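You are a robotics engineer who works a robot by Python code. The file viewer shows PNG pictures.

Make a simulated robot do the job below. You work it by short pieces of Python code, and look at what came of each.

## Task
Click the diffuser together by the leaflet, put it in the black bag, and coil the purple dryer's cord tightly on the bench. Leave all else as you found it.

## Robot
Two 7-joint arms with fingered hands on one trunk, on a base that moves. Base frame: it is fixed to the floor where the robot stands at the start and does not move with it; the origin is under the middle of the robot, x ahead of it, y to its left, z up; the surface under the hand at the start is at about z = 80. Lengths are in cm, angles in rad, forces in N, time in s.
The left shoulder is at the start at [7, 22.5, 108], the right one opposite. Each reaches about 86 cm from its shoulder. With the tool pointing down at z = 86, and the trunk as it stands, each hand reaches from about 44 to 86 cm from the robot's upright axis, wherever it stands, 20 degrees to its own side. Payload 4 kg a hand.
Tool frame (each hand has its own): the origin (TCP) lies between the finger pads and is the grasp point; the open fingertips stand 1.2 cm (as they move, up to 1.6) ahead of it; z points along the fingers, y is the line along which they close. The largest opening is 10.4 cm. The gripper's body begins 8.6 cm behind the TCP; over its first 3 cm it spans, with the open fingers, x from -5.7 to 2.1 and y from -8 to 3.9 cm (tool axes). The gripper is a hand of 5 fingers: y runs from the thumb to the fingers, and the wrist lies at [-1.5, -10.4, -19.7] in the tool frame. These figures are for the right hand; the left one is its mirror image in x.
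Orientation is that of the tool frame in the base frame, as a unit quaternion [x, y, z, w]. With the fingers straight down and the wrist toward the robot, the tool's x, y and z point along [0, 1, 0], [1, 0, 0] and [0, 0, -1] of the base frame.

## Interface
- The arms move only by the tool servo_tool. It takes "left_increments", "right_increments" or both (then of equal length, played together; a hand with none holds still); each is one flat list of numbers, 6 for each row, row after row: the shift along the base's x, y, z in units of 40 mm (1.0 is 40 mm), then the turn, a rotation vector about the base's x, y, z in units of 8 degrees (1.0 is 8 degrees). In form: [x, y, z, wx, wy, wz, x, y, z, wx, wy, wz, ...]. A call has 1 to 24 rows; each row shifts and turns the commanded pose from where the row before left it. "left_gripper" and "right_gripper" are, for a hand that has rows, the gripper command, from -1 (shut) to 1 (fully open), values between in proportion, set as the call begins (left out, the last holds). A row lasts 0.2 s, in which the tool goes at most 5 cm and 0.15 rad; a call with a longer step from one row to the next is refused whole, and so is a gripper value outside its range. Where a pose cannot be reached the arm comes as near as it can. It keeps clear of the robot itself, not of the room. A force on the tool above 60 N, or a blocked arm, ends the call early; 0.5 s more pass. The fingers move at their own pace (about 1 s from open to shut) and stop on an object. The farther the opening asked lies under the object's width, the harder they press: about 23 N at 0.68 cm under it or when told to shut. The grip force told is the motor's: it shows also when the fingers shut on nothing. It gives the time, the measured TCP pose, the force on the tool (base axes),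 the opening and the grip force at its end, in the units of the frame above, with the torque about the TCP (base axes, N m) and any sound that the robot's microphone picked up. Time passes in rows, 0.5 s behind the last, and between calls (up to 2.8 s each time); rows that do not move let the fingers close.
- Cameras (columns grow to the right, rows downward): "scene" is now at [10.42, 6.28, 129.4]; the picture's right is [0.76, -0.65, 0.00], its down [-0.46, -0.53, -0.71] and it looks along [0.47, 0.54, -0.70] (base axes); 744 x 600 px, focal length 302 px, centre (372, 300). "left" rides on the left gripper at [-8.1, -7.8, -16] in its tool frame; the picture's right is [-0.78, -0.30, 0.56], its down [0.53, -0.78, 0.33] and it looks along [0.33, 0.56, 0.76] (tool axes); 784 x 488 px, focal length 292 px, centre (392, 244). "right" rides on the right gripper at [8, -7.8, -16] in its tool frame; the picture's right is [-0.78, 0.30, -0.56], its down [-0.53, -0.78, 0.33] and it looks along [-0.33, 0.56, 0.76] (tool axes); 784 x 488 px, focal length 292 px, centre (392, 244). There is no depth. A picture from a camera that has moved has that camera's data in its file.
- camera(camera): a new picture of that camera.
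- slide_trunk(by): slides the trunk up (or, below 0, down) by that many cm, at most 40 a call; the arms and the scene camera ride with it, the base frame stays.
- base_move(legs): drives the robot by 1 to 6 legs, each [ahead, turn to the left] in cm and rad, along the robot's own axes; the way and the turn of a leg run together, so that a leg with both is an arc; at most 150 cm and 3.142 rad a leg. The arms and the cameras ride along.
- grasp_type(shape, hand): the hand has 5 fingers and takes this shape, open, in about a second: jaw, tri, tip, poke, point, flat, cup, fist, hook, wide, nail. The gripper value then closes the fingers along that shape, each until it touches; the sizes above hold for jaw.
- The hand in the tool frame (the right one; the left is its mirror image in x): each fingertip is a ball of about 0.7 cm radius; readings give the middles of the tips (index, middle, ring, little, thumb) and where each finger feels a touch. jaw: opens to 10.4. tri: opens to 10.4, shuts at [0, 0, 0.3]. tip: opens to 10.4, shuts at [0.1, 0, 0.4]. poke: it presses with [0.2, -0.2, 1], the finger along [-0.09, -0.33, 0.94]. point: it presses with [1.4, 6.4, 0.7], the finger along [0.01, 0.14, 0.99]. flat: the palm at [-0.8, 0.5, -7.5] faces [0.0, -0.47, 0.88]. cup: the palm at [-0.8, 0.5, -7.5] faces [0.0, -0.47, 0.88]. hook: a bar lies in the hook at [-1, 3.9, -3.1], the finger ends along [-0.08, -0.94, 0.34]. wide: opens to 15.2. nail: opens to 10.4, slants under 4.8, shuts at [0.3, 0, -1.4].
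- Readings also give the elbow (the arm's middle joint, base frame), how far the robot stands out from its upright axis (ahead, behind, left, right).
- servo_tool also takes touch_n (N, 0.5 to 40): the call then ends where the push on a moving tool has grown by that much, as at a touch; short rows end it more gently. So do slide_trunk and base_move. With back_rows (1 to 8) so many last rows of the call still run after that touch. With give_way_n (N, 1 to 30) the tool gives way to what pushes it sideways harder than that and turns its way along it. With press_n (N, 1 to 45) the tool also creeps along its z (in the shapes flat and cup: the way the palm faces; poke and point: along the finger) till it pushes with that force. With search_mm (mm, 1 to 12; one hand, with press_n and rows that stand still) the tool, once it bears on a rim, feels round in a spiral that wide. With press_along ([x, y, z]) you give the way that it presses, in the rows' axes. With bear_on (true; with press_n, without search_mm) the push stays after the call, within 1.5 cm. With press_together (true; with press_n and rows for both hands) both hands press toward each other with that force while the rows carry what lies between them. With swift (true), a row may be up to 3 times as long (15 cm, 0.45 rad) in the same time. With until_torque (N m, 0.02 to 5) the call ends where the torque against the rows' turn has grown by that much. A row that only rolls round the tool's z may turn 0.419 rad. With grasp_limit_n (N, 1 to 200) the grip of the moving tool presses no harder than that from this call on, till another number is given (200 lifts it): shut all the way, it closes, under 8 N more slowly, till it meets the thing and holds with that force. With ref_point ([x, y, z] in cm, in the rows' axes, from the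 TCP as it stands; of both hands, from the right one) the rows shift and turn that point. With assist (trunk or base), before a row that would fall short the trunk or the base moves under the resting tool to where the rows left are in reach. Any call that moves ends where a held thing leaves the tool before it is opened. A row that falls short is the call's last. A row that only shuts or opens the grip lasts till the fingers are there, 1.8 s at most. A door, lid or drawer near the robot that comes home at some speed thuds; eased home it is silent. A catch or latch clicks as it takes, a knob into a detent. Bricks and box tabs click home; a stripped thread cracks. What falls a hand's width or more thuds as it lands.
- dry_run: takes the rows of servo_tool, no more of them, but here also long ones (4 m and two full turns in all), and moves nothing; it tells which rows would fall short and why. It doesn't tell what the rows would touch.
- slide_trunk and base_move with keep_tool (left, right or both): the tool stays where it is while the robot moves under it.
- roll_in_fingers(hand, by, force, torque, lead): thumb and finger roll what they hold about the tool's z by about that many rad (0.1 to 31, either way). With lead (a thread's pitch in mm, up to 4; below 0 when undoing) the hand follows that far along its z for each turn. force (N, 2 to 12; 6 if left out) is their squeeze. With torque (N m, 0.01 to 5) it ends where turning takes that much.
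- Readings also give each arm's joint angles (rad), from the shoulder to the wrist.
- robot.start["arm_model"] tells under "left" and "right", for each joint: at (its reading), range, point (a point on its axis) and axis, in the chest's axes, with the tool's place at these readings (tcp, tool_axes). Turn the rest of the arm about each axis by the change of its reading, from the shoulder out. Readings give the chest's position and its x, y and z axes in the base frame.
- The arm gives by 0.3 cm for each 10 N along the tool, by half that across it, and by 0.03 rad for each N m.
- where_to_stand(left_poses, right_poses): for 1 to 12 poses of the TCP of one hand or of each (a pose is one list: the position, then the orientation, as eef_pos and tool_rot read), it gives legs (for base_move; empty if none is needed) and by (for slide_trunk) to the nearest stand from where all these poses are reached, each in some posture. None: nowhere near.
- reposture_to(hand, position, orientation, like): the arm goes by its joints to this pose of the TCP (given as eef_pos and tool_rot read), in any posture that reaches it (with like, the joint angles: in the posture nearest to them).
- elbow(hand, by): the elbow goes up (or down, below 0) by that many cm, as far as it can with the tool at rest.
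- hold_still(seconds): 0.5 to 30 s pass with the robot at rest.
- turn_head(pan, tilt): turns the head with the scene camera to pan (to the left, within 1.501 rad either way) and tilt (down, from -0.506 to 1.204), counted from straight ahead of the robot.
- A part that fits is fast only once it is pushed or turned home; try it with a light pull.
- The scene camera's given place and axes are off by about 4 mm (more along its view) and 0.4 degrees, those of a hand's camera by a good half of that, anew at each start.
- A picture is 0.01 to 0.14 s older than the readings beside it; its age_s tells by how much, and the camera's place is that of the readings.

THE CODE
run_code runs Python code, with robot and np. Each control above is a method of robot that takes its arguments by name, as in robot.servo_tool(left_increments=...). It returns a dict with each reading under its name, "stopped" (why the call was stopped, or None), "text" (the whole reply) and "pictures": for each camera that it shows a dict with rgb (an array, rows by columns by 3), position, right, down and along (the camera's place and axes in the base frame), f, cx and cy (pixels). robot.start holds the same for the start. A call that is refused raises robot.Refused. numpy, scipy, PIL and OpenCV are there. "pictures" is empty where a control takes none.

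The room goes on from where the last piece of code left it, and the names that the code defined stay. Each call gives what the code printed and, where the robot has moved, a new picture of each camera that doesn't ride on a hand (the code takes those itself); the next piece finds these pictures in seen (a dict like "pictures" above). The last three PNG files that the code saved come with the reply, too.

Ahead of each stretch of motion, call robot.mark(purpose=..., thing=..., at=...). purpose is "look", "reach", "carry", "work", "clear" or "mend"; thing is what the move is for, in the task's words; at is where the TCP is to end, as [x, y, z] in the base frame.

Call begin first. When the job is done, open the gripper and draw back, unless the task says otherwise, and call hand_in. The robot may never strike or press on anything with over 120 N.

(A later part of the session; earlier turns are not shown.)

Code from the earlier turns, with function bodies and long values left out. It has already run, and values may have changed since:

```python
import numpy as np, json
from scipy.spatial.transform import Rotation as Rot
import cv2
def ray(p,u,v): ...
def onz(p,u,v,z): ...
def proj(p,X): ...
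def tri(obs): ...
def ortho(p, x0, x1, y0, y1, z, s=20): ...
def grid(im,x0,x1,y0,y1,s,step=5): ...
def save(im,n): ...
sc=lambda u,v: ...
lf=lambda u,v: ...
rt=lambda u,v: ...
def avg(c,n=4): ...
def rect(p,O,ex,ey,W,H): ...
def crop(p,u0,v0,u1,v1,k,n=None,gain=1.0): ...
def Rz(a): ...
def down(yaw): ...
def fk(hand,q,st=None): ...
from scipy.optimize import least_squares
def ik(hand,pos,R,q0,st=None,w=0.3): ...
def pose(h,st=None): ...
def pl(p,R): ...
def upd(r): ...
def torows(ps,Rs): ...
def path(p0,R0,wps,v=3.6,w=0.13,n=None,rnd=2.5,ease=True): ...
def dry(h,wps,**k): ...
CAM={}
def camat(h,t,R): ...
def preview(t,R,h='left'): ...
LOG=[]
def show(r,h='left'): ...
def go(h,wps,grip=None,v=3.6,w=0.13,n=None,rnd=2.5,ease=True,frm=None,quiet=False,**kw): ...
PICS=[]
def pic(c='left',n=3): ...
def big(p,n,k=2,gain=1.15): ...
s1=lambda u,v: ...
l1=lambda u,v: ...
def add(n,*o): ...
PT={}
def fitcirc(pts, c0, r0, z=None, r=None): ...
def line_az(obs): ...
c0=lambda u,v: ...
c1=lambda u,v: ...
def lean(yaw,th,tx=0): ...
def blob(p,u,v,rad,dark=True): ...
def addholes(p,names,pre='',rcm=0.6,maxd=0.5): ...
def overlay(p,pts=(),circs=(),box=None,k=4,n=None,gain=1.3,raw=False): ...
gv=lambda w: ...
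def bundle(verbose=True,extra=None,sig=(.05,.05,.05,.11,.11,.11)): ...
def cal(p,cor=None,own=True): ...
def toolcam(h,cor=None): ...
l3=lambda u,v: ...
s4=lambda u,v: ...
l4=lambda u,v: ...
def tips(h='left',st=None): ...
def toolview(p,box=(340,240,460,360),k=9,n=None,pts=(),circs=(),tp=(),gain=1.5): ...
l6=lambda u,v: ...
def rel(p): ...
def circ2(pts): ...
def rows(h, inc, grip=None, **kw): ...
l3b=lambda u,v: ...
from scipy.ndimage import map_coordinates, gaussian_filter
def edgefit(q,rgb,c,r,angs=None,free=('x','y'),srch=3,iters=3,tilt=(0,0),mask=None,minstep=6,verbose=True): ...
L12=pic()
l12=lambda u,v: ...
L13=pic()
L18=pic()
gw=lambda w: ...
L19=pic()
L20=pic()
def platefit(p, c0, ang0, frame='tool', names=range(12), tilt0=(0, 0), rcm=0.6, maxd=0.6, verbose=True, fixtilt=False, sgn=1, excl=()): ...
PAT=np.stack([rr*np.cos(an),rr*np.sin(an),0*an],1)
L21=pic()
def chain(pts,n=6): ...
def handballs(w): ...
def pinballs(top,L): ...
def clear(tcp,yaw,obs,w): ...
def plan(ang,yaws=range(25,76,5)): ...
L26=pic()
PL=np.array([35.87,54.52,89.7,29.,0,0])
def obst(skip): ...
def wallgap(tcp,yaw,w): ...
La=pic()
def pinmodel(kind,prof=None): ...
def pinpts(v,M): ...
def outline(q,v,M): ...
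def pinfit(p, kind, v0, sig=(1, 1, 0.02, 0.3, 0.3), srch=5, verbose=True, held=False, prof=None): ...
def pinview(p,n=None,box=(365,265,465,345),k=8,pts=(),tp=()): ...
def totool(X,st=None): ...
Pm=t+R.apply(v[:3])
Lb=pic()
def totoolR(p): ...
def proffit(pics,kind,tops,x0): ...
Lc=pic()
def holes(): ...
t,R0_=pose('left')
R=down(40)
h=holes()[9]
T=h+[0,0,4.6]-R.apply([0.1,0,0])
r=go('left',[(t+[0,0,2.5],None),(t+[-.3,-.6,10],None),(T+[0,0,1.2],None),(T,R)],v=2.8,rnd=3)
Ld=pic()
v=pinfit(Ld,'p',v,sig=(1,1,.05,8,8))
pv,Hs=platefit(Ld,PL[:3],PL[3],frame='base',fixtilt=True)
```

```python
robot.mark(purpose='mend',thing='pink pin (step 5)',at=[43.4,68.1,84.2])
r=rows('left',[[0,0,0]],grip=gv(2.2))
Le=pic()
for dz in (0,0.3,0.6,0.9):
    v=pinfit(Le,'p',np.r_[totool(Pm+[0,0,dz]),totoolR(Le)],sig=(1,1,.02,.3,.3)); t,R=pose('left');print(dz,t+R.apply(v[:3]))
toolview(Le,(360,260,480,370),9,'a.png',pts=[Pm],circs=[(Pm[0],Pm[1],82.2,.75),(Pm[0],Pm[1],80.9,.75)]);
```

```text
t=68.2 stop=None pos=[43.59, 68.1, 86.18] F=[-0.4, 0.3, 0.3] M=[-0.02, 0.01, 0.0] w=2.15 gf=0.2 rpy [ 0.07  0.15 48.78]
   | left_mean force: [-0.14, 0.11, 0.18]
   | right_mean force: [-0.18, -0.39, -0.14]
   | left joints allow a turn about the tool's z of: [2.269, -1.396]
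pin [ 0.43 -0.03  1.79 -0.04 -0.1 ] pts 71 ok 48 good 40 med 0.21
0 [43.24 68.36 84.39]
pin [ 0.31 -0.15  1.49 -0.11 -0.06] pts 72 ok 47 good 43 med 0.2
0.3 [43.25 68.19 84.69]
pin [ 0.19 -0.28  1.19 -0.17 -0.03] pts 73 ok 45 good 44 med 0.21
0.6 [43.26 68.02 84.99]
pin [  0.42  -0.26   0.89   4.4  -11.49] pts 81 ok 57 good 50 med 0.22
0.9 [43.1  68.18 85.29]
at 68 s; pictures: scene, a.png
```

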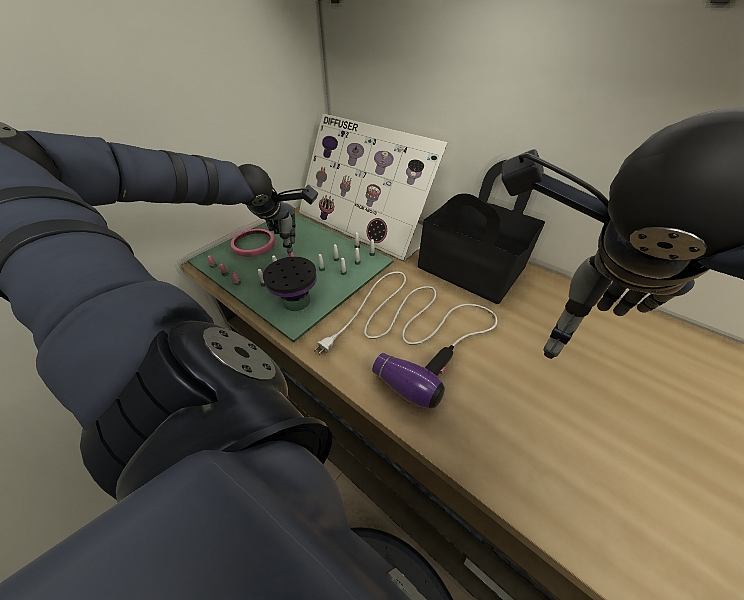

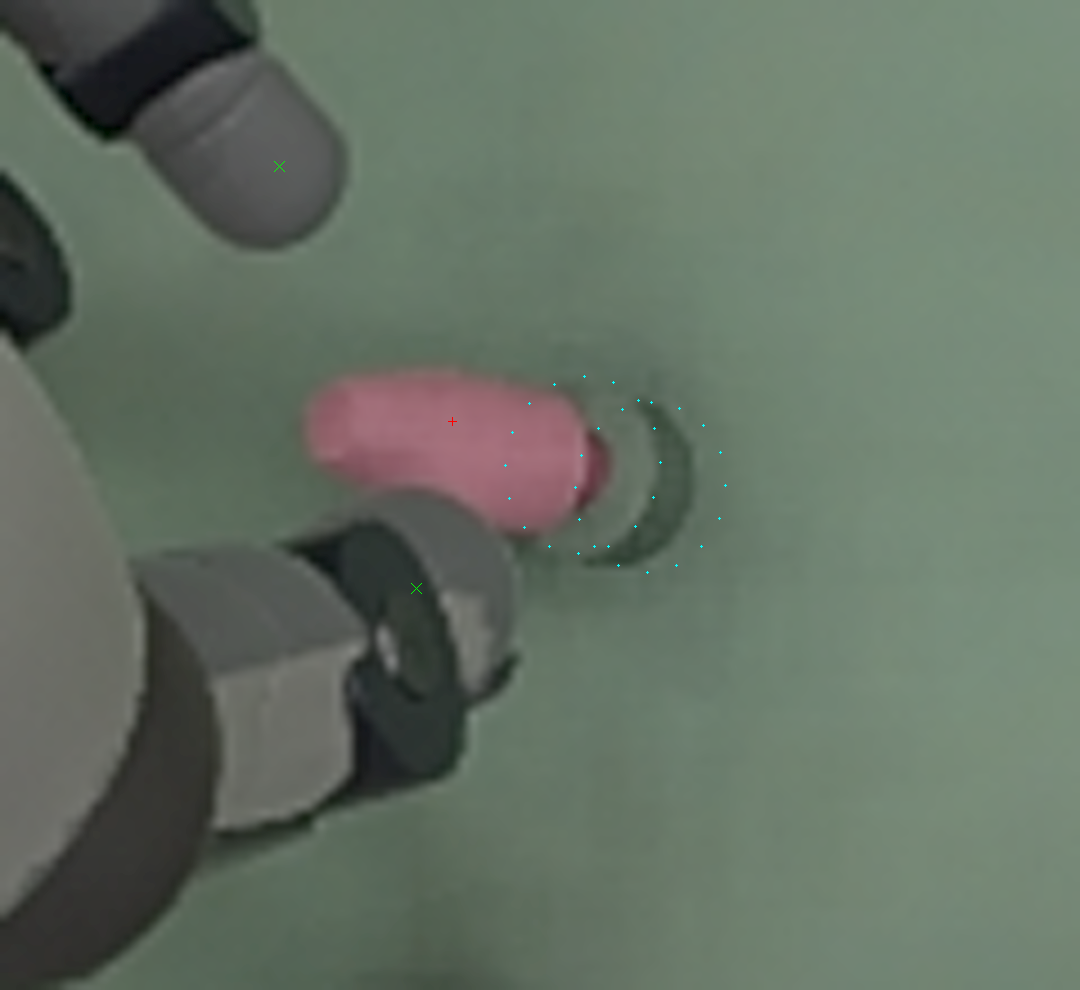

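```python
ims=[]
for p,k in ((L12,'w3'),(L12,'w5'),(L12,'p4'),(L13,'p4'),(L19,'w7'),(L20,'p4'),(L21,'w7'),(La,'p4')):
    X=PT[k];c=proj(cal(p),[X[0],X[1],83.0]).round()
    ims.append(overlay(p,[X],[(X[0],X[1],80.9,.75),(X[0],X[1],81.75,.75)],(c[0]-32,c[1]-36,c[0]+32,c[1]+36),6,None,1.5))
save(np.vstack([np.hstack(ims[:4]),np.hstack(ims[4:])]),'a.png')
Se=pic('scene');overlay(Se,[Pm],[],(270,225,320,275),16,'b.png',gain=1.5);
crop(L18,285,30,345,90,14,'c.png');
```

```text
at 68 s; pictures: a.png, b.png, c.png
```

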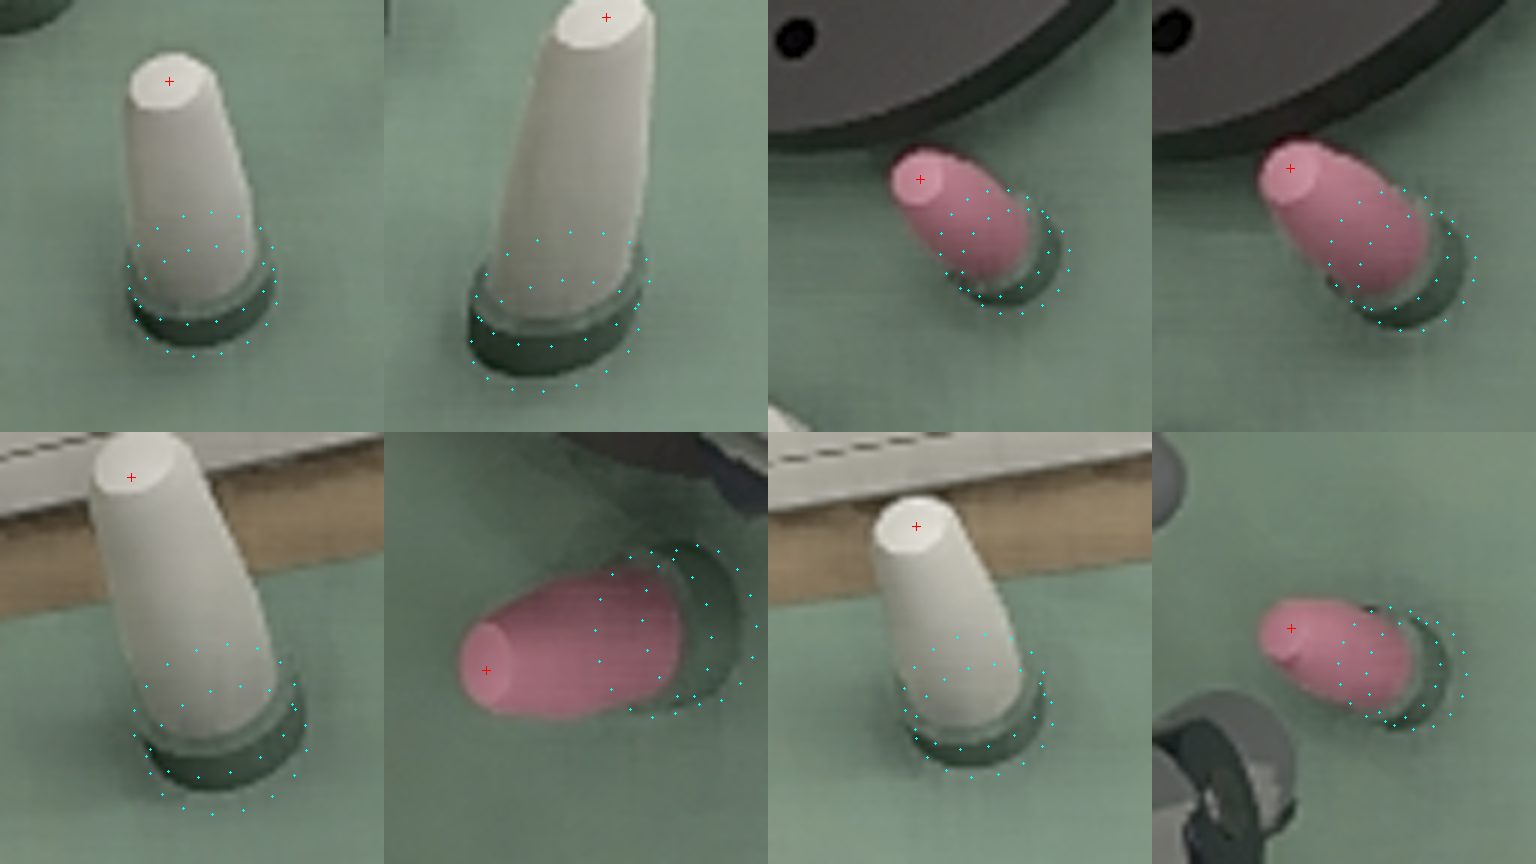

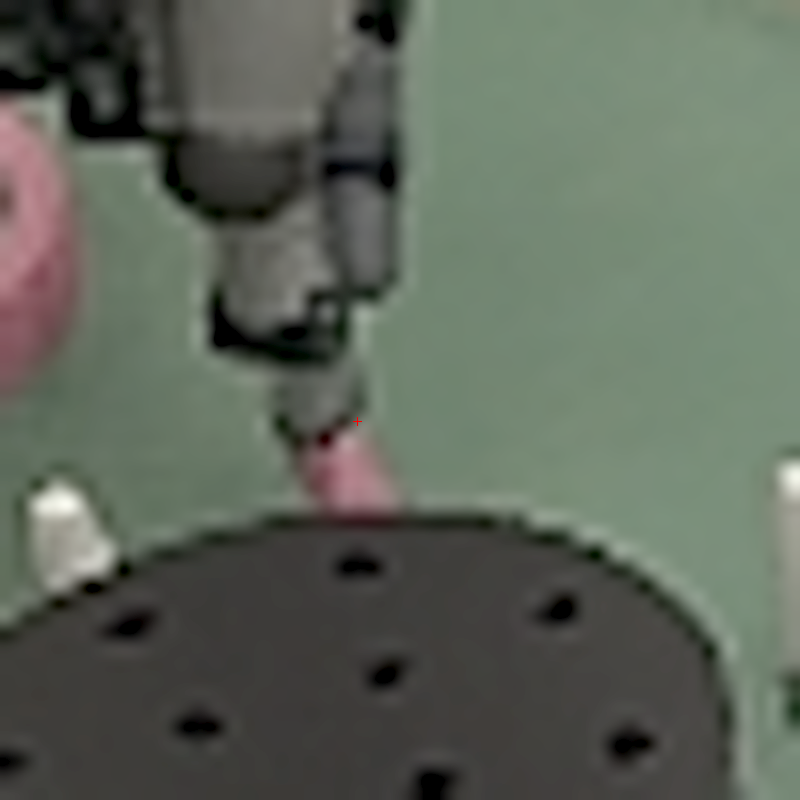

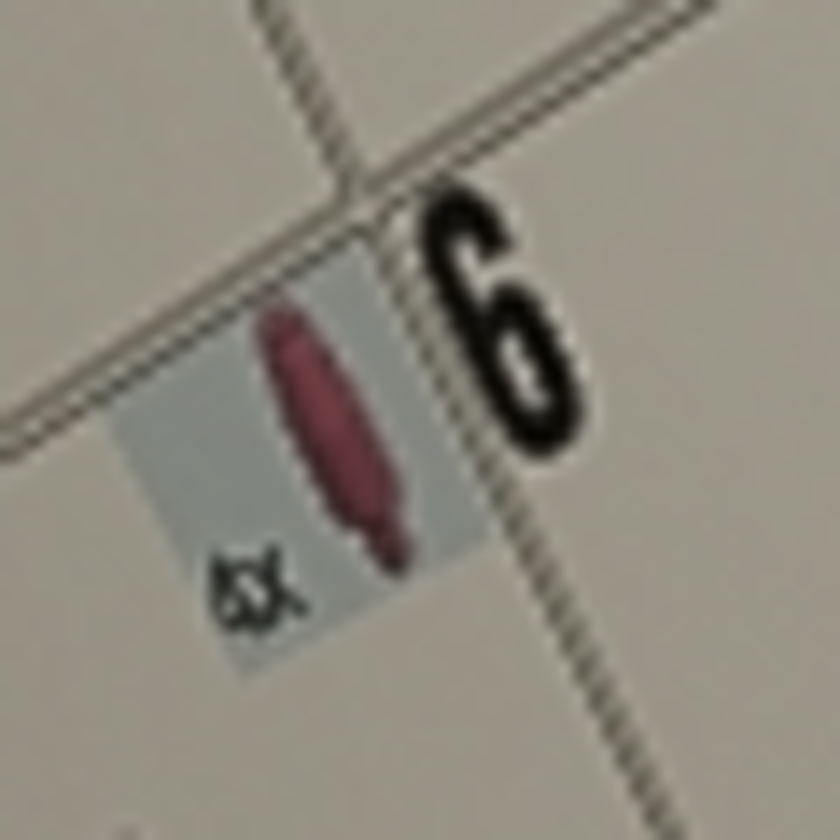

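```python
LP,LW=2.35,3.65
PROF={'p':[(0,.385),(1.25,.565),(2.3,.595)],'w':[(0,.39),(1.9,.56),(3.6,.595)]}
t,R=pose('left')
col=edgefit(rel(Le),Le['rgb'],(Pm[0],Pm[1]+.1,81.05),.72,angs=np.r_[-170:-20:6],free=('x','y'),srch=3,minstep=2)
C=totool([col['x'],col['y'],81.45]);print('collar in tool',C)
def pinfit2(p,kind,C,v0,srch=5):
    # axis through C; v = distance of the top from C, tilts
    q=toolcam('left');M=pinmodel(kind);img=gaussian_filter((p['rgb'][...,0].astype(float)-p['rgb'][...,1]),.5)
    full=lambda w:np.r_[C-Rot.from_rotvec(np.radians([w[1],w[2],0])).apply([0,0,w[0]]),w[1],w[2]]
    ft=np.array(p['st']['left_fingertips']);th=proj(q,ft[4]);v=np.array(v0,float)
    for it in range(8):
        Mo,nn=outline(q,full(v),M);uv=proj(q,pinpts(full(v),Mo))
        s=np.arange(-srch,srch+.01,.2);S=uv[:,None]+s[None,:,None]*nn[:,None]-.5
        g=-np.gradient(map_coordinates(img,[S[...,1],S[...,0]],order=3),.2,axis=1);j=g.argmax(1);E=uv+s[j][:,None]*nn
        ok=(j>0)&(j<len(s)-1)&(g.max(1)>5)&(np.linalg.norm(E-th,axis=1)>14.5)
        sol=least_squares(lambda w:((proj(q,pinpts(full(w),Mo))-E)*nn).sum(1)[ok],v,loss='cauchy',f_scale=max(.5,srch/3));v=sol.x;srch=max(2,srch*.7)
    p['outl']=proj(q,pinpts(full(v),Mo));print(v,full(v),ok.sum(),np.median(np.abs(sol.fun)));return full(v)
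v=pinfit2(Le,'p',C,(3.0,0,-12));print('top',t+R.apply(v[:3]))
a=pinview(Le,box=(380,270,450,340),k=11);b=overlay(Se,[t+R.apply(v[:3]),t+R.apply(pinpts(v,np.array([0,0,1.5])))],[],(275,235,310,270),22,gain=1.5)
save(np.hstack([a,b]),'a.png')
```

```text
{'x': 43.242, 'y': 68.137, 'z': 81.05, 'r': 0.72, 'tx': 0.0, 'ty': 0.0} n 25 inl 25 med 0.06
collar in tool [ 0.28 -0.19  4.73]
[  2.93   9.48 -13.25] [  0.95   0.29   1.92   9.48 -13.25] 54 0.5930596761021737
top [43.06 68.94 84.26]
at 68 s; pictures: a.png
```

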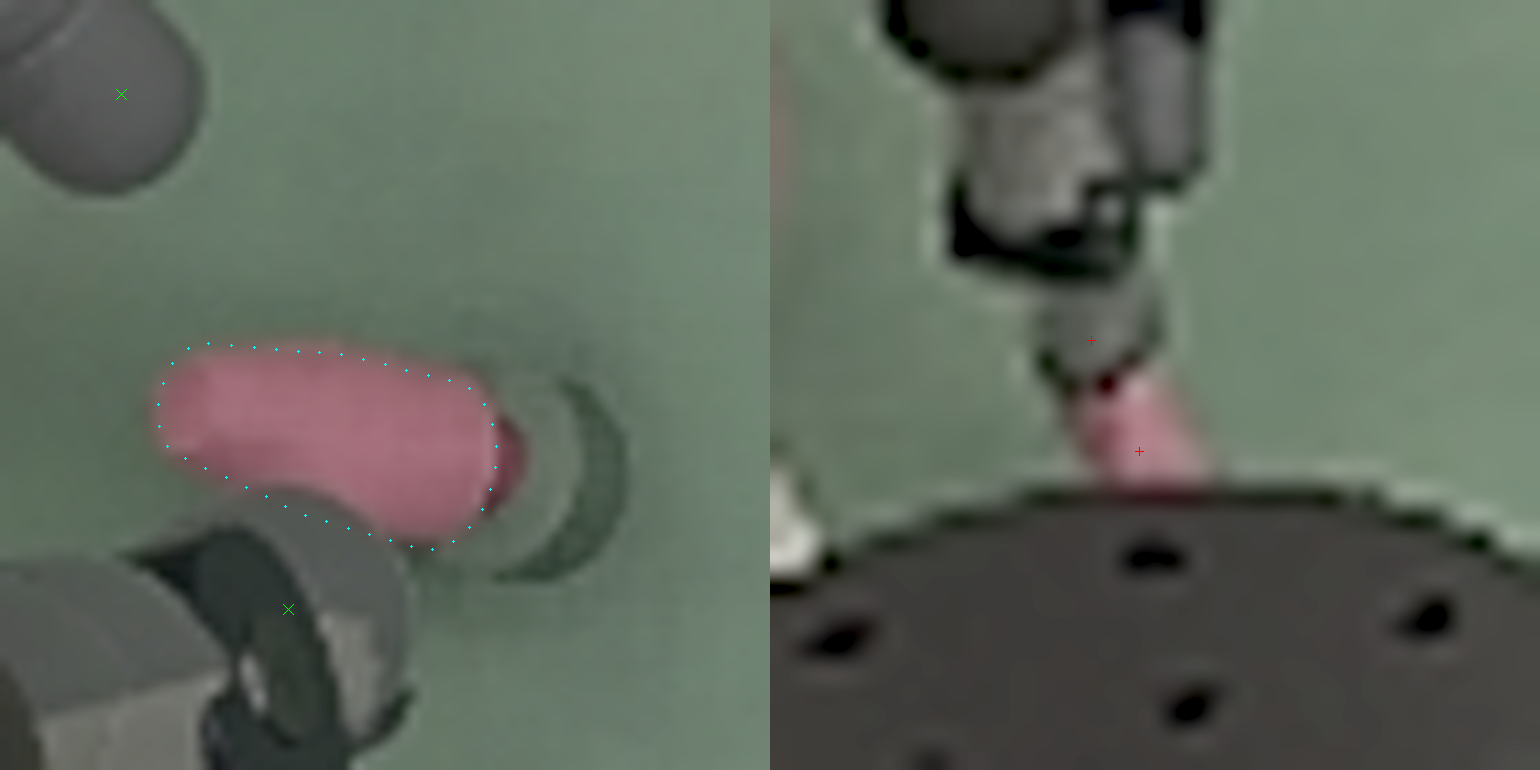

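```python
PROF={'p':[(0,.35),(.6,.48),(1.25,.575),(2.3,.595)],'w':[(0,.38),(1.9,.56),(3.6,.595)]}
t,R=pose('left');top=t+R.apply(v[:3]);Rt=R*Rot.from_rotvec(np.radians([v[3],v[4],0]))
PINCH=np.array([-.06,-.02,-.6])
G=top-Rt.apply(PINCH)
r=go('left',[(G-Rt.apply([0,0,1.7]),Rt),(G,Rt)],v=0.7,w=.1,rnd=.5)
Lf=pic();v=pinfit(Lf,'p',np.r_[totool(top),0,0],sig=(1,1,.02,1.5,1.5));print(r['left_fingertips'])
pinview(Lf,'a.png',tp=[PINCH,PINCH+[0,0,1],PINCH+[0,0,2.3]]);
```

```text
t=70.4 stop=None pos=[43.01, 68.72, 83.78] F=[0.6, 0.2, -1.2] M=[-0.01, 0.01, -0.02] w=2.16 gf=0.1 rpy [-13.24   9.6   47.58]
   | left joints allow a turn about the tool's z of: [1.571, -1.571]
pin [-0.02  0.   -0.52 -1.6  -1.06] pts 78 ok 74 good 68 med 0.2
[[-0.03, 1.73, 0.44], [0.86, -0.36, -4.79], [2.53, -0.69, -5.47], [3.63, -0.82, -6.18], [-0.01, -1.9, 0.28]]
at 70 s; pictures: scene, a.png
```

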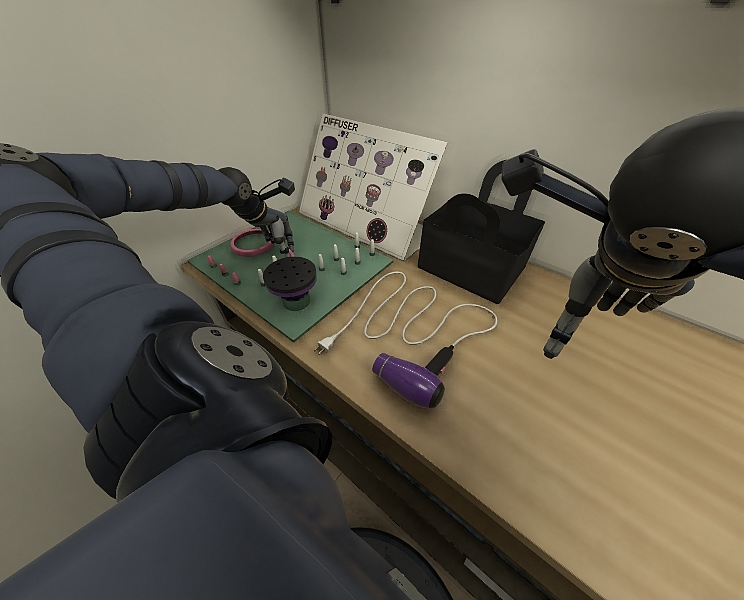

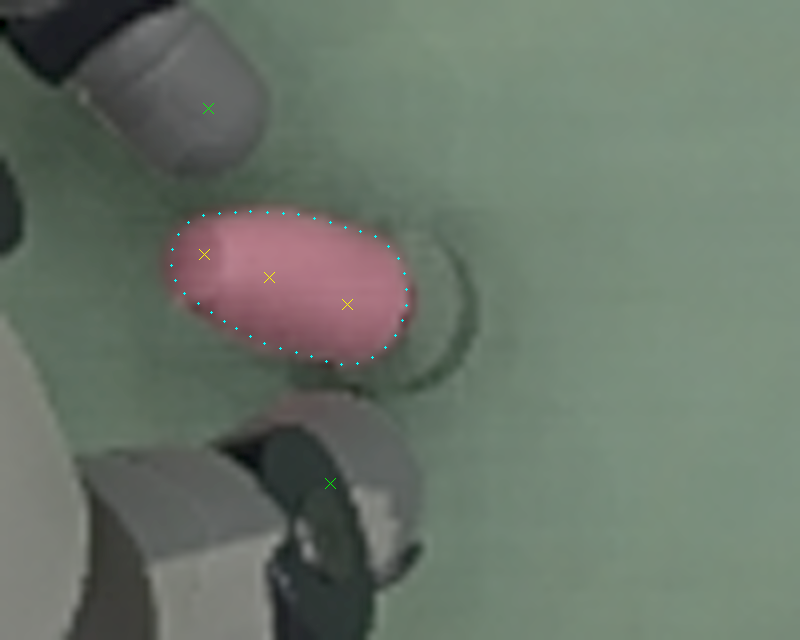

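```python
r=rows('left',[[0,0,0]]*3,grip=-1,grasp_limit_n=6)
Lg=pic();v=pinfit(Lg,'p',v,sig=(1,1,.02,5,5));print(r['left_fingertips'])
pinview(Lg,'a.png',tp=[PINCH,PINCH+[0,0,1],PINCH+[0,0,2.3]]);
```

```text
t=71.9 stop=None pos=[43.04, 68.75, 83.83] F=[0.5, 0.8, 0.0] M=[0.0, 0.0, 0.0] w=0.57 gf=6.4 rpy [-13.18   9.49  47.64]
   | left_mean force: [-0.04, 0.12, -0.09]
   | left_touch: [[-0.23, 0.57, 0.66], -, -, -, [-0.08, -0.62, 0.37]]
   | right_mean force: [0.13, 0.14, 0.09]
   | left joints allow a turn about the tool's z of: [1.571, -1.571]
pin [-0.13 -0.08 -0.52 -2.14  0.55] pts 77 ok 50 good 45 med 0.18
[[-0.07, 0.96, 0.53], [0.87, -0.38, -5.3], [2.47, -0.61, -6.18], [3.58, -0.71, -6.73], [0.0, -1.08, 0.27]]
at 72 s; pictures: scene, a.png
```

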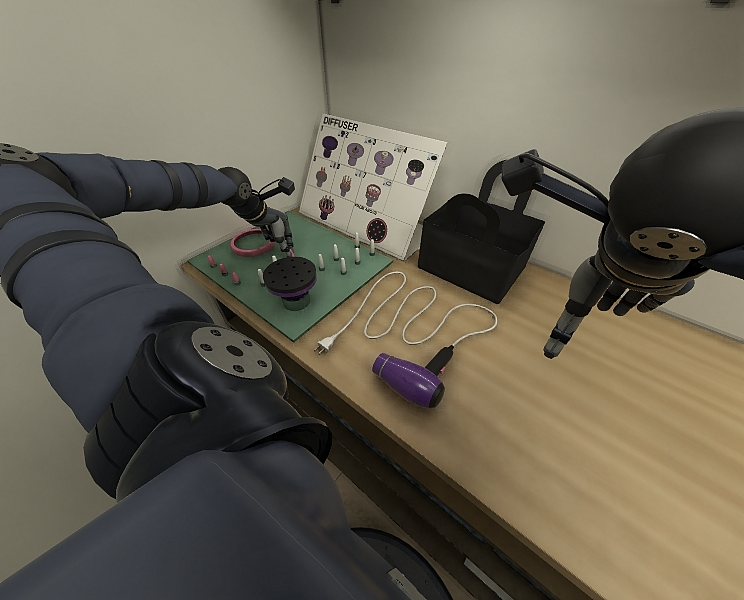

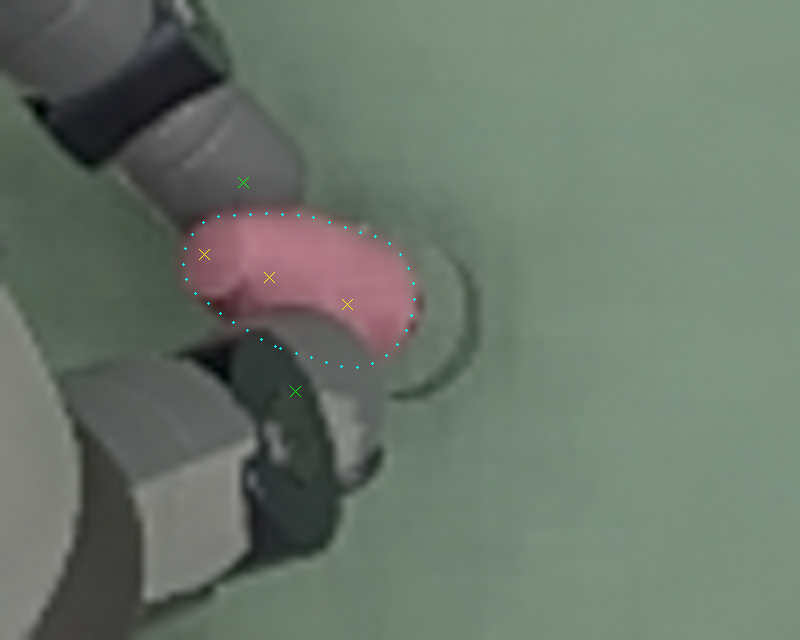

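```python
robot.mark(purpose='carry',thing='pink pin (step 5)',at=[37.4,55.4,93.5])
t,R=pose('left')
r=go('left',[(t+R.apply([0,0,-1.0])+[0,0,0.2],R),(t+R.apply([0,0,-1.0])+[0,0,1.8],R)],v=0.7)
Lh=pic();v=pinfit(Lh,'p',v,sig=(1,1,.05,8,8));print(r['left_fingertips'])
pinview(Lh,'a.png',tp=[PINCH,PINCH+[0,0,1],PINCH+[0,0,2.3]]);
```

```text
t=73.5 stop=None pos=[43.05, 69.03, 86.5] F=[-0.2, 0.4, 0.2] M=[0.04, -0.02, 0.0] w=0.38 gf=6.0 rpy [-13.07   9.53  47.64]
   | left_touch: [[-0.22, 0.47, 0.5], -, -, -, [-0.04, -0.61, 0.32]]
   | left joints allow a turn about the tool's z of: [1.571, -1.396]
pin [-0.23 -0.14 -0.52 -1.11  1.98] pts 77 ok 45 good 37 med 0.17
[[-0.15, 1.01, 0.38], [0.76, -0.33, -5.87], [2.46, -0.41, -6.53], [3.67, -0.53, -7.06], [0.0, -1.08, 0.27]]
at 74 s; pictures: scene, a.png
```

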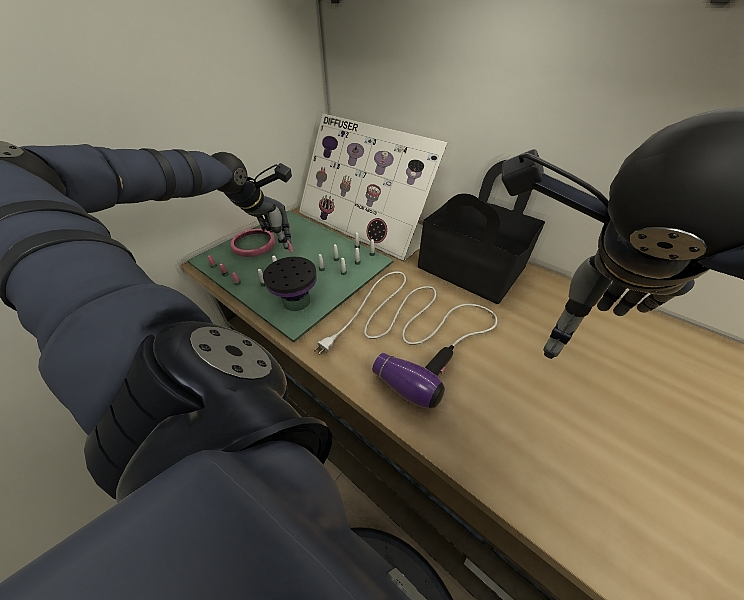

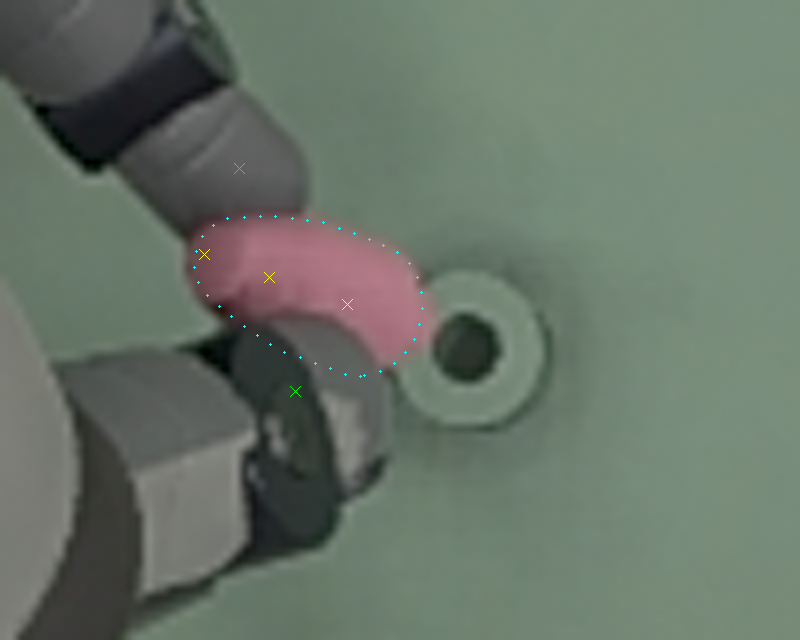

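```python
t,R0_=pose('left');R=down(40);h=holes()[9]
T=h+[0,0,4.2]-R.apply([-0.2,-0.1,0])
r=go('left',[(t+[-.3,-.6,7.5],None),(T+[0,0,1.3],None),(T,R)],v=2.8,rnd=3)
Li=pic();v=pinfit(Li,'p',v,sig=(1,1,.05,8,8));print(r['left_fingertips'])
pv,Hs=platefit(Li,PL[:3],PL[3],frame='base',fixtilt=True)
pinview(Li,'a.png',box=(350,250,480,370),pts=Hs,tp=[pinpts(v,np.array([0,0,3.3]))]);
```

```text
t=76.2 stop=None pos=[37.41, 55.64, 93.79] F=[0.4, -0.3, 0.4] M=[0.02, 0.01, 0.02] w=0.38 gf=5.7 rpy [-0.1  -0.05 40.2 ]
   | left_touch: [[-0.19, 0.45, 0.54], -, -, -, [-0.06, -0.64, 0.42]]
   | left joints allow a turn about the tool's z of: [2.618, -2.967]
pin [-0.14 -0.1  -0.52 -0.21 -1.42] pts 80 ok 49 good 44 med 0.19
[[-0.15, 1.01, 0.38], [0.76, -0.33, -5.87], [2.46, -0.41, -6.53], [3.67, -0.53, -7.06], [0.0, -1.08, 0.27]]
plate [35.74 54.46 89.75 29.   -0.   -0.  ] holes [1, 2, 3, 4, 5, 6, 7, 8, 9, 10, 11] rms 0.28
at 76 s; pictures: scene, a.png
```

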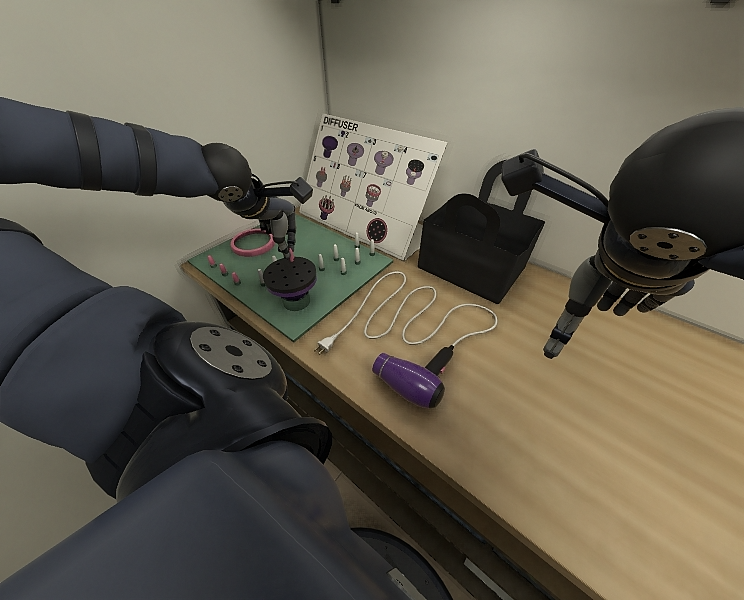

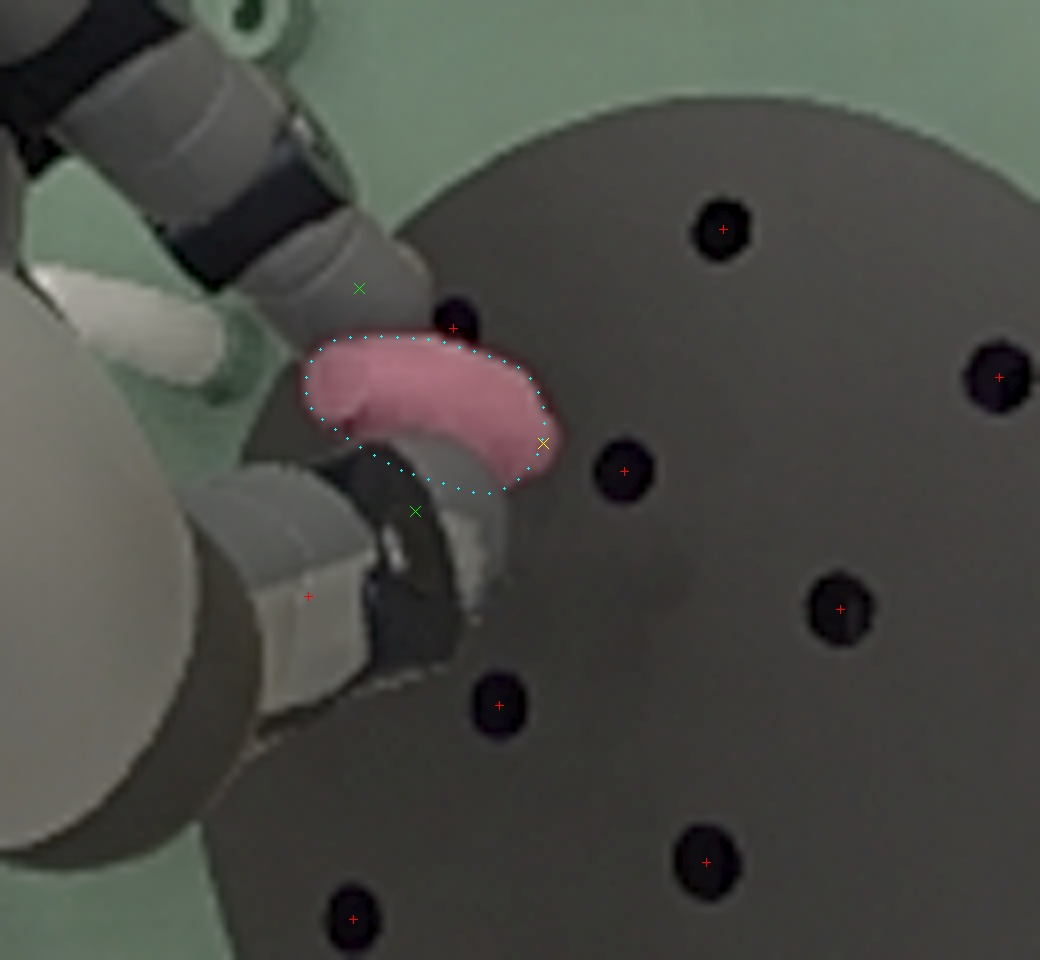

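```python
SP={'p':3.28,'w':4.58}
def tipbase(v,kind):
    t,R=pose('left');return t+R.apply(pinpts(v,np.array([0,0,SP[kind]])))
tp=tipbase(v,'p');print(tp,Hs[9])
t,R=pose('left')
robot.mark(purpose='work',thing='pink pin (step 5)',at=[37.4,55.5,91.6])
r=go('left',[(t+Hs[9]+[0,0,0.45]-tp,R)],n=3)
Lj=pic();v=pinfit(Lj,'p',v,sig=(1,1,.05,8,8))
pv,Hs=platefit(Lj,pv[:3],pv[3],frame='base',fixtilt=True,excl=(0,7,8,9))
print(tipbase(v,'p')-Hs[9])
pinview(Lj,'a.png',box=(350,250,480,370),pts=Hs,tp=[pinpts(v,np.array([0,0,3.3]))]);
```

```text
[37.49 55.41 91.03] [37.31 55.34 89.75]
t=77.2 stop=None pos=[37.24, 55.41, 93.11] F=[0.2, -0.3, 0.1] M=[-0.03, 0.03, 0.02] w=0.38 gf=5.9 rpy [-0.1  -0.05 40.2 ]
   | left_touch: [[-0.19, 0.52, 0.39], -, -, -, [-0.24, -0.67, 0.38]]
   | left joints allow a turn about the tool's z of: [2.618, -2.967]
pin [-0.17 -0.07 -0.53  2.69 -3.06] pts 82 ok 55 good 41 med 0.23
plate [35.89 54.55 89.87 29.13 -0.    0.  ] holes [2, 3, 4, 5, 6, 10, 11] rms 0.04
[-0.16 -0.44  0.5 ]
at 77 s; pictures: scene, a.png
```

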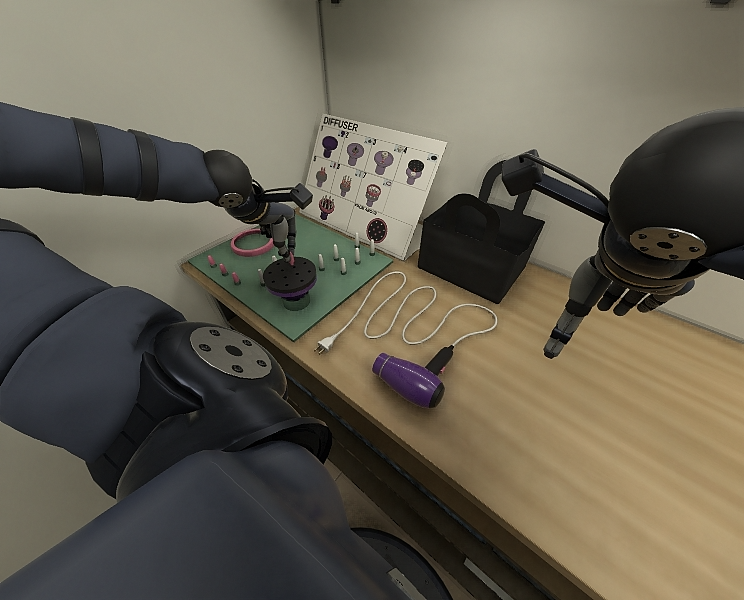

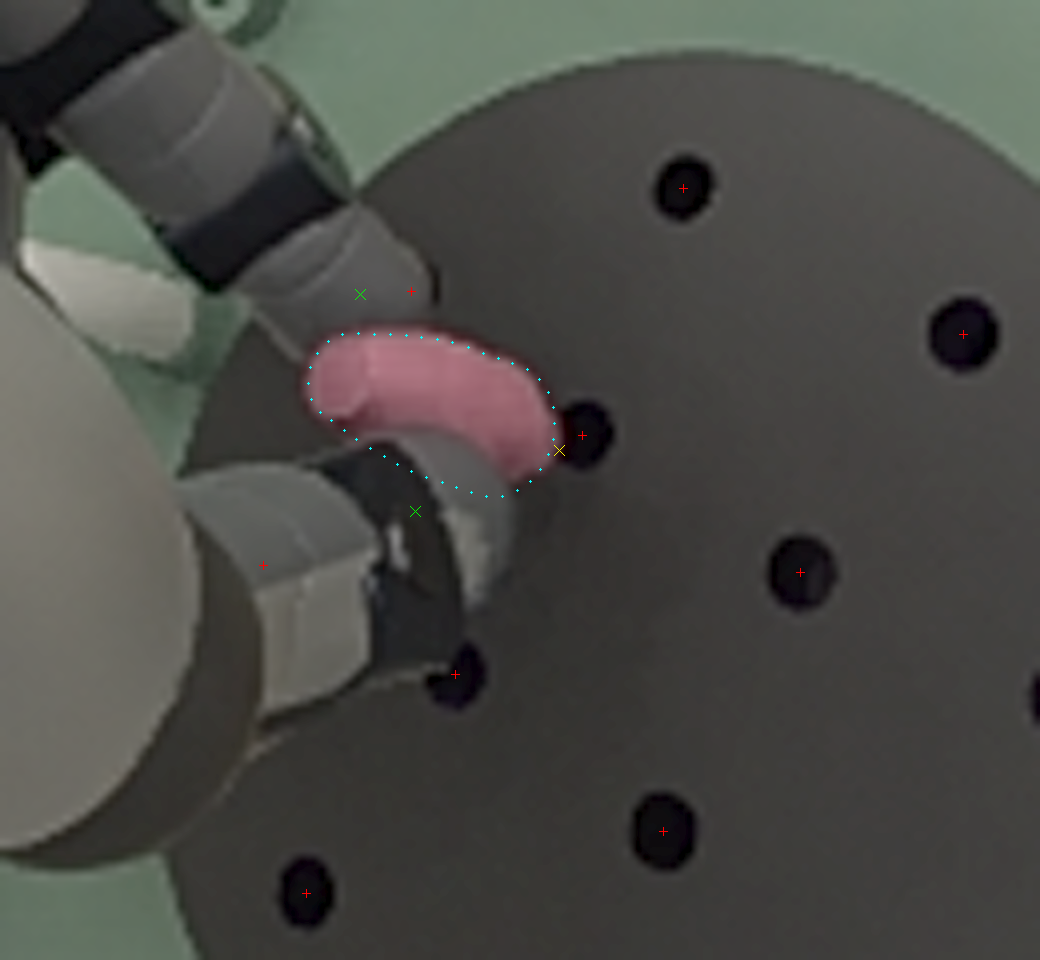

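```python
def pegmodel(kind):
    a=np.linspace(0,2*np.pi,72,endpoint=False);L=PROF[kind][-1][0]
    return np.vstack([np.stack([r*np.cos(a),r*np.sin(a),s+0*a],1) for s,r in ((L,.28),(SP[kind]-.1,.28),(SP[kind],.22))])
def inside(P,uv): 
    c=P.astype(np.float32).reshape(-1,1,2);return np.array([cv2.pointPolygonTest(c,(float(a),float(b)),True)>-0.3 for a,b in uv])
def outline2(q,v,kind,peg):
    M=pinmodel(kind);Mo,nn=outline(q,v,M)
    if not peg: return Mo,nn
    Mp,np_=outline(q,v,pegmodel(kind));A=proj(q,pinpts(v,Mo));B=proj(q,pinpts(v,Mp))
    ka=~inside(B,A);kb=~inside(A,B)
    return np.vstack([Mo[ka],Mp[kb]]),np.vstack([nn[ka],np_[kb]])
def pinfit(p,kind,v0,sig=(1,1,.02,.3,.3),srch=4,verbose=True,peg=False,ch='red',start=None):
    q=toolcam('left');v0=np.array(v0,float);v=v0.copy() if start is None else np.array(start,float)
    rgb=p['rgb'].astype(float);img=gaussian_filter(rgb[...,0] if ch=='red' else rgb@[.3,.59,.11],.45)
    ft=np.array(p['st']['left_fingertips']);th=proj(q,ft[4]);th2=proj(q,ft[4]+[0,-1.0,-1.6])
    for it in range(6):
        Mo,nn=outline2(q,v,kind,peg);uv=proj(q,pinpts(v,Mo))
        s=np.arange(-srch,srch+.01,.1);S=uv[:,None]+s[None,:,None]*nn[:,None]-.5
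        pf=map_coordinates(img,[S[...,1],S[...,0]],order=3,mode='nearest');g=-np.gradient(pf,.1,axis=1)
        j=g.argmax(1);E=uv+s[j][:,None]*nn
        ok=(j>0)&(j<len(s)-1)&(g.max(1)>6)&(np.linalg.norm(E-th,axis=1)>13.5)&(np.linalg.norm(E-th2,axis=1)>15)
        f=lambda w:np.r_[((proj(q,pinpts(w,Mo))-E)*nn).sum(1)[ok],(w-v0)/np.array(sig)*.6]
        sol=least_squares(f,v,loss='cauchy',f_scale=max(.5,srch/3));v=sol.x;srch=max(1.6,srch*.65)
    res=sol.fun[:-5];good=(np.abs(res)<.6).sum()
    if verbose: print('pin',v,'tip',pinpts(v,np.array([0,0,SP[kind]])),'ok',ok.sum(),'good',good,'med',np.median(np.abs(res)).round(2))
    p['outl']=proj(q,pinpts(v,Mo));p['good']=good
    return v
def holefit(p,pv0,verbose=True,skip=(),tilt=False):
    # only whole, round, black blobs of the right size count
    q=rel(p);v=np.array(pv0,float);g=p['rgb'].astype(float)@[.3,.59,.11]
    X=lambda w:w[:3]+Rot.from_rotvec(np.radians([w[4],w[5],0])).apply(Rz(w[3]).apply(PAT))
    a=np.linspace(0,2*np.pi,24,endpoint=False);cc=np.stack([np.cos(a),np.sin(a),0*a],1)
    for it in range(3):
        Xs=X(v);uv=proj(q,Xs);s=q['f']/((Xs-q['position'])@q['along']);idx=[];ob=[]
        for i in range(12):
            if i in skip: continue
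            b=blob(p,*uv[i],.55*s[i])
            if b is None or np.hypot(*(np.array(b)-uv[i]))>(.6 if it==0 else .15)*s[i]: continue
            d=np.array(b)-uv[i]-.5
            o=proj(q,Xs[i]+.45*cc)+d;n=proj(q,Xs[i]+.19*cc)+d
            go_=map_coordinates(g,[o[:,1],o[:,0]],order=1);gi=map_coordinates(g,[n[:,1],n[:,0]],order=1);m=np.median(go_)
            if go_.min()<.72*m or go_.max()>1.3*m or np.median(gi)>.45*m or gi.max()>.8*m: continue
            idx.append(i);ob.append(b)
        if len(idx)<2: print('too few holes',idx);return None,None
        ob=np.array(ob)
        f=lambda w:np.r_[(proj(q,X(w)[idx])-ob).ravel()/.15,(w[2]-pv0[2])/.1,(w[3]-pv0[3])/2,w[4:]/(1.5 if tilt else .2)]
        sol=least_squares(f,v,loss='soft_l1',f_scale=1.5);v=sol.x
    if verbose: print('plate',v,'holes',idx,'rms px',(np.sqrt(np.mean(sol.fun[:-4]**2))*.15).round(2))
    return v,X(v)
PL=np.array([35.87,54.53,89.8,29.1,0,0])
for p in (L26,Li,Lj): pv,Hs=holefit(p,PL,tilt=True)
for p in (Li,Lj): v=pinfit(p,'p',[-.15,-.1,-.52,0,0],sig=(1,1,.05,8,8),peg=True,ch='luma')
pv,Hs=holefit(Lj,PL)
print(tipbase(v,'p')-Hs[9])
save(np.hstack([pinview(p,box=(375,275,440,325),k=12) for p in (Li,Lj)]),'a.png')
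```

```text
plate [35.9  54.52 89.86 28.98 -0.08  0.22] holes [0, 1, 2, 3, 4, 8, 9, 10, 11] rms px 0.07
plate [35.74 54.47 89.76 29.08 -0.07  0.02] holes [2, 3, 4, 5, 6, 7, 8, 9, 10, 11] rms px 0.05
plate [35.89 54.55 89.86 29.13 -0.06  0.04] holes [2, 3, 4, 5, 6, 7, 10, 11] rms px 0.04
pin [-0.15 -0.1  -0.53 -0.95 -0.44] tip [-0.18 -0.05  2.75] ok 55 good 53 med 0.19
pin [-0.18 -0.09 -0.52 -0.63 -0.46] tip [-0.21 -0.05  2.76] ok 56 good 54 med 0.11
plate [35.89 54.56 89.86 29.12 -0.02  0.01] holes [2, 3, 4, 5, 6, 7, 10, 11] rms px 0.04
[-0.12 -0.22  0.49]
at 77 s; pictures: a.png
```

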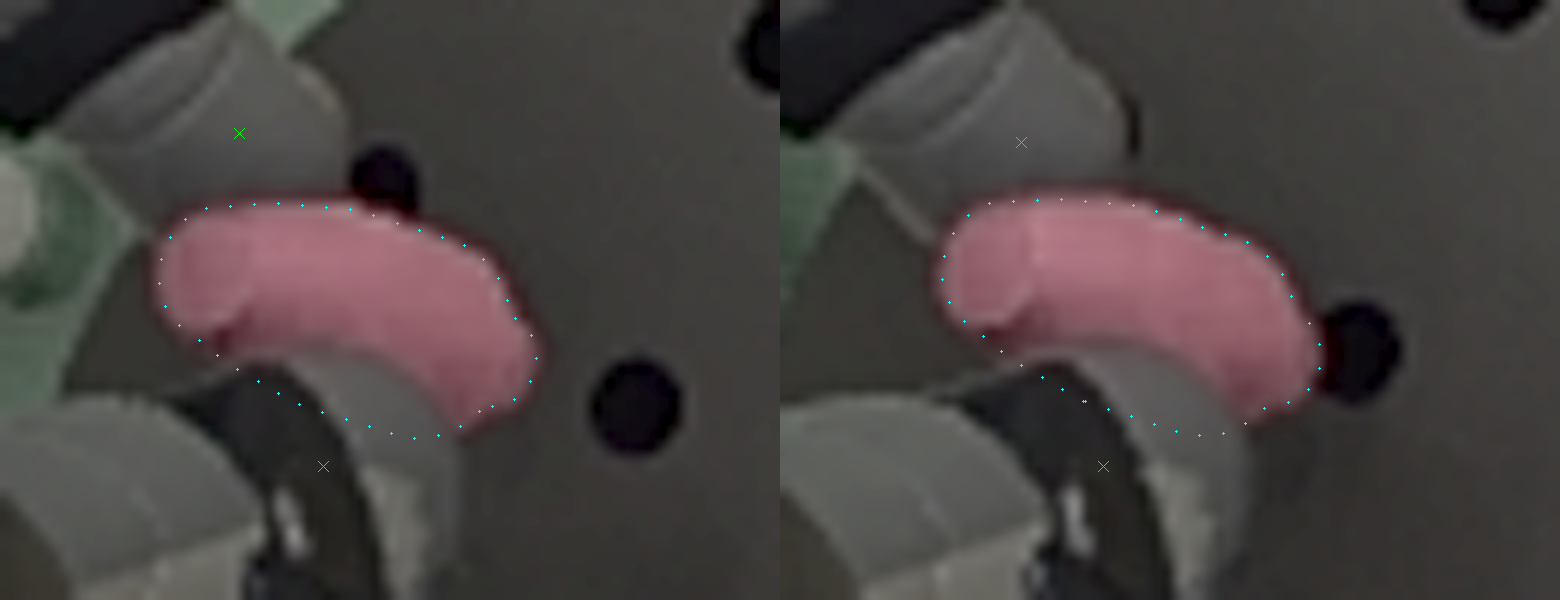

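```python
ms=[]
for p in PICS:
    if p['cam']=='left':
        t,R=pose('left',p['st']); ms.append((R.inv().apply(p['position']-t),R.inv().as_matrix()@np.array([p['right'],p['down'],p['along']]).T))
A=np.array([m[0] for m in ms]);print(len(A),A.mean(0),A.std(0),CAM['left']['pos'])
Mm=np.mean([m[1] for m in ms],0);print(np.degrees(Rot.from_matrix(Mm.T@CAM['left']['M']).as_rotvec()))
CAM['left']=dict(pos=A.mean(0),M=Mm)
def rel(p):
    if p['cam']=='scene': return cal(p,own=False)
    t,R=pose(p['cam'],p['st']);c=toolcam(p['cam']);q=dict(p)
    q['position']=t+R.apply(c['position'])
    for k in('right','down','along'): q[k]=R.apply(c[k])
    return q
for p in (L26,Li,Lj): pv,Hs=holefit(p,PL)
v=pinfit(Lj,'p',[-.15,-.1,-.52,0,0],sig=(1,1,.05,8,8),peg=True,ch='luma')
print(tipbase(v,'p')-Hs[9])
```

```text
37 [ -8.11  -7.83 -16.02] [0.1  0.08 0.08] [ -8.15  -7.83 -16.  ]
[-0.05 -0.02  0.01]
plate [35.82 54.41 89.68 28.87 -0.1   0.02] holes [0, 1, 2, 3, 4, 8, 9, 10, 11] rms px 0.07
plate [35.91 54.41 89.68 29.1  -0.03  0.02] holes [2, 3, 4, 5, 6, 7, 8, 9, 10, 11] rms px 0.05
plate [35.95 54.27 89.77 29.13 -0.04  0.05] holes [2, 3, 4, 5, 6, 7, 10, 11] rms px 0.04
pin [-0.15 -0.07 -0.52 -0.6  -0.52] tip [-0.18 -0.03  2.76] ok 56 good 55 med 0.12
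[-0.18  0.1   0.58]
at 77 s; pictures: none, as the robot has not moved
```

```python
def gap(i,kind,v,n=None):
    p=pic();v=pinfit(p,kind,v,sig=(1,1,.05,8,8),peg=True,ch='luma')
    pv,Hs=holefit(p,PL)
    d=tipbase(v,kind)-Hs[i];print('tip - hole',d)
    pinview(p,n,box=(365,265,465,345),k=8,pts=Hs,tp=[pinpts(v,np.array([0,0,SP[kind]]))])
    return p,v,d,pv
PL=np.array([35.88,54.38,89.72,29.1,0,0])
r=rows('left',[[0.12,-0.07,-0.15],[0.06,-0.03,-0.15]])
Lk,v,d,pv=gap(9,'p',v,'a.png')
```

```text
t=77.8 stop=None pos=[37.27, 55.52, 92.75] F=[-0.8, -0.2, -0.4] M=[-0.01, 0.01, -0.01] w=0.38 gf=6.4 rpy [-0.1  -0.05 40.2 ]
   | left_touch: [[-0.22, 0.5, 0.44], -, -, -, [-0.25, -0.58, 0.36]]
   | left joints allow a turn about the tool's z of: [2.618, -2.967]
pin [-0.16 -0.07 -0.53 -0.56 -0.27] tip [-0.18 -0.03  2.75] ok 56 good 54 med 0.1
plate [35.81 54.44 89.72 29.07 -0.02  0.02] holes [2, 3, 4, 5, 6, 7, 10, 11] rms px 0.09
tip - hole [-0.02  0.05  0.28]
at 78 s; pictures: scene, a.png
```

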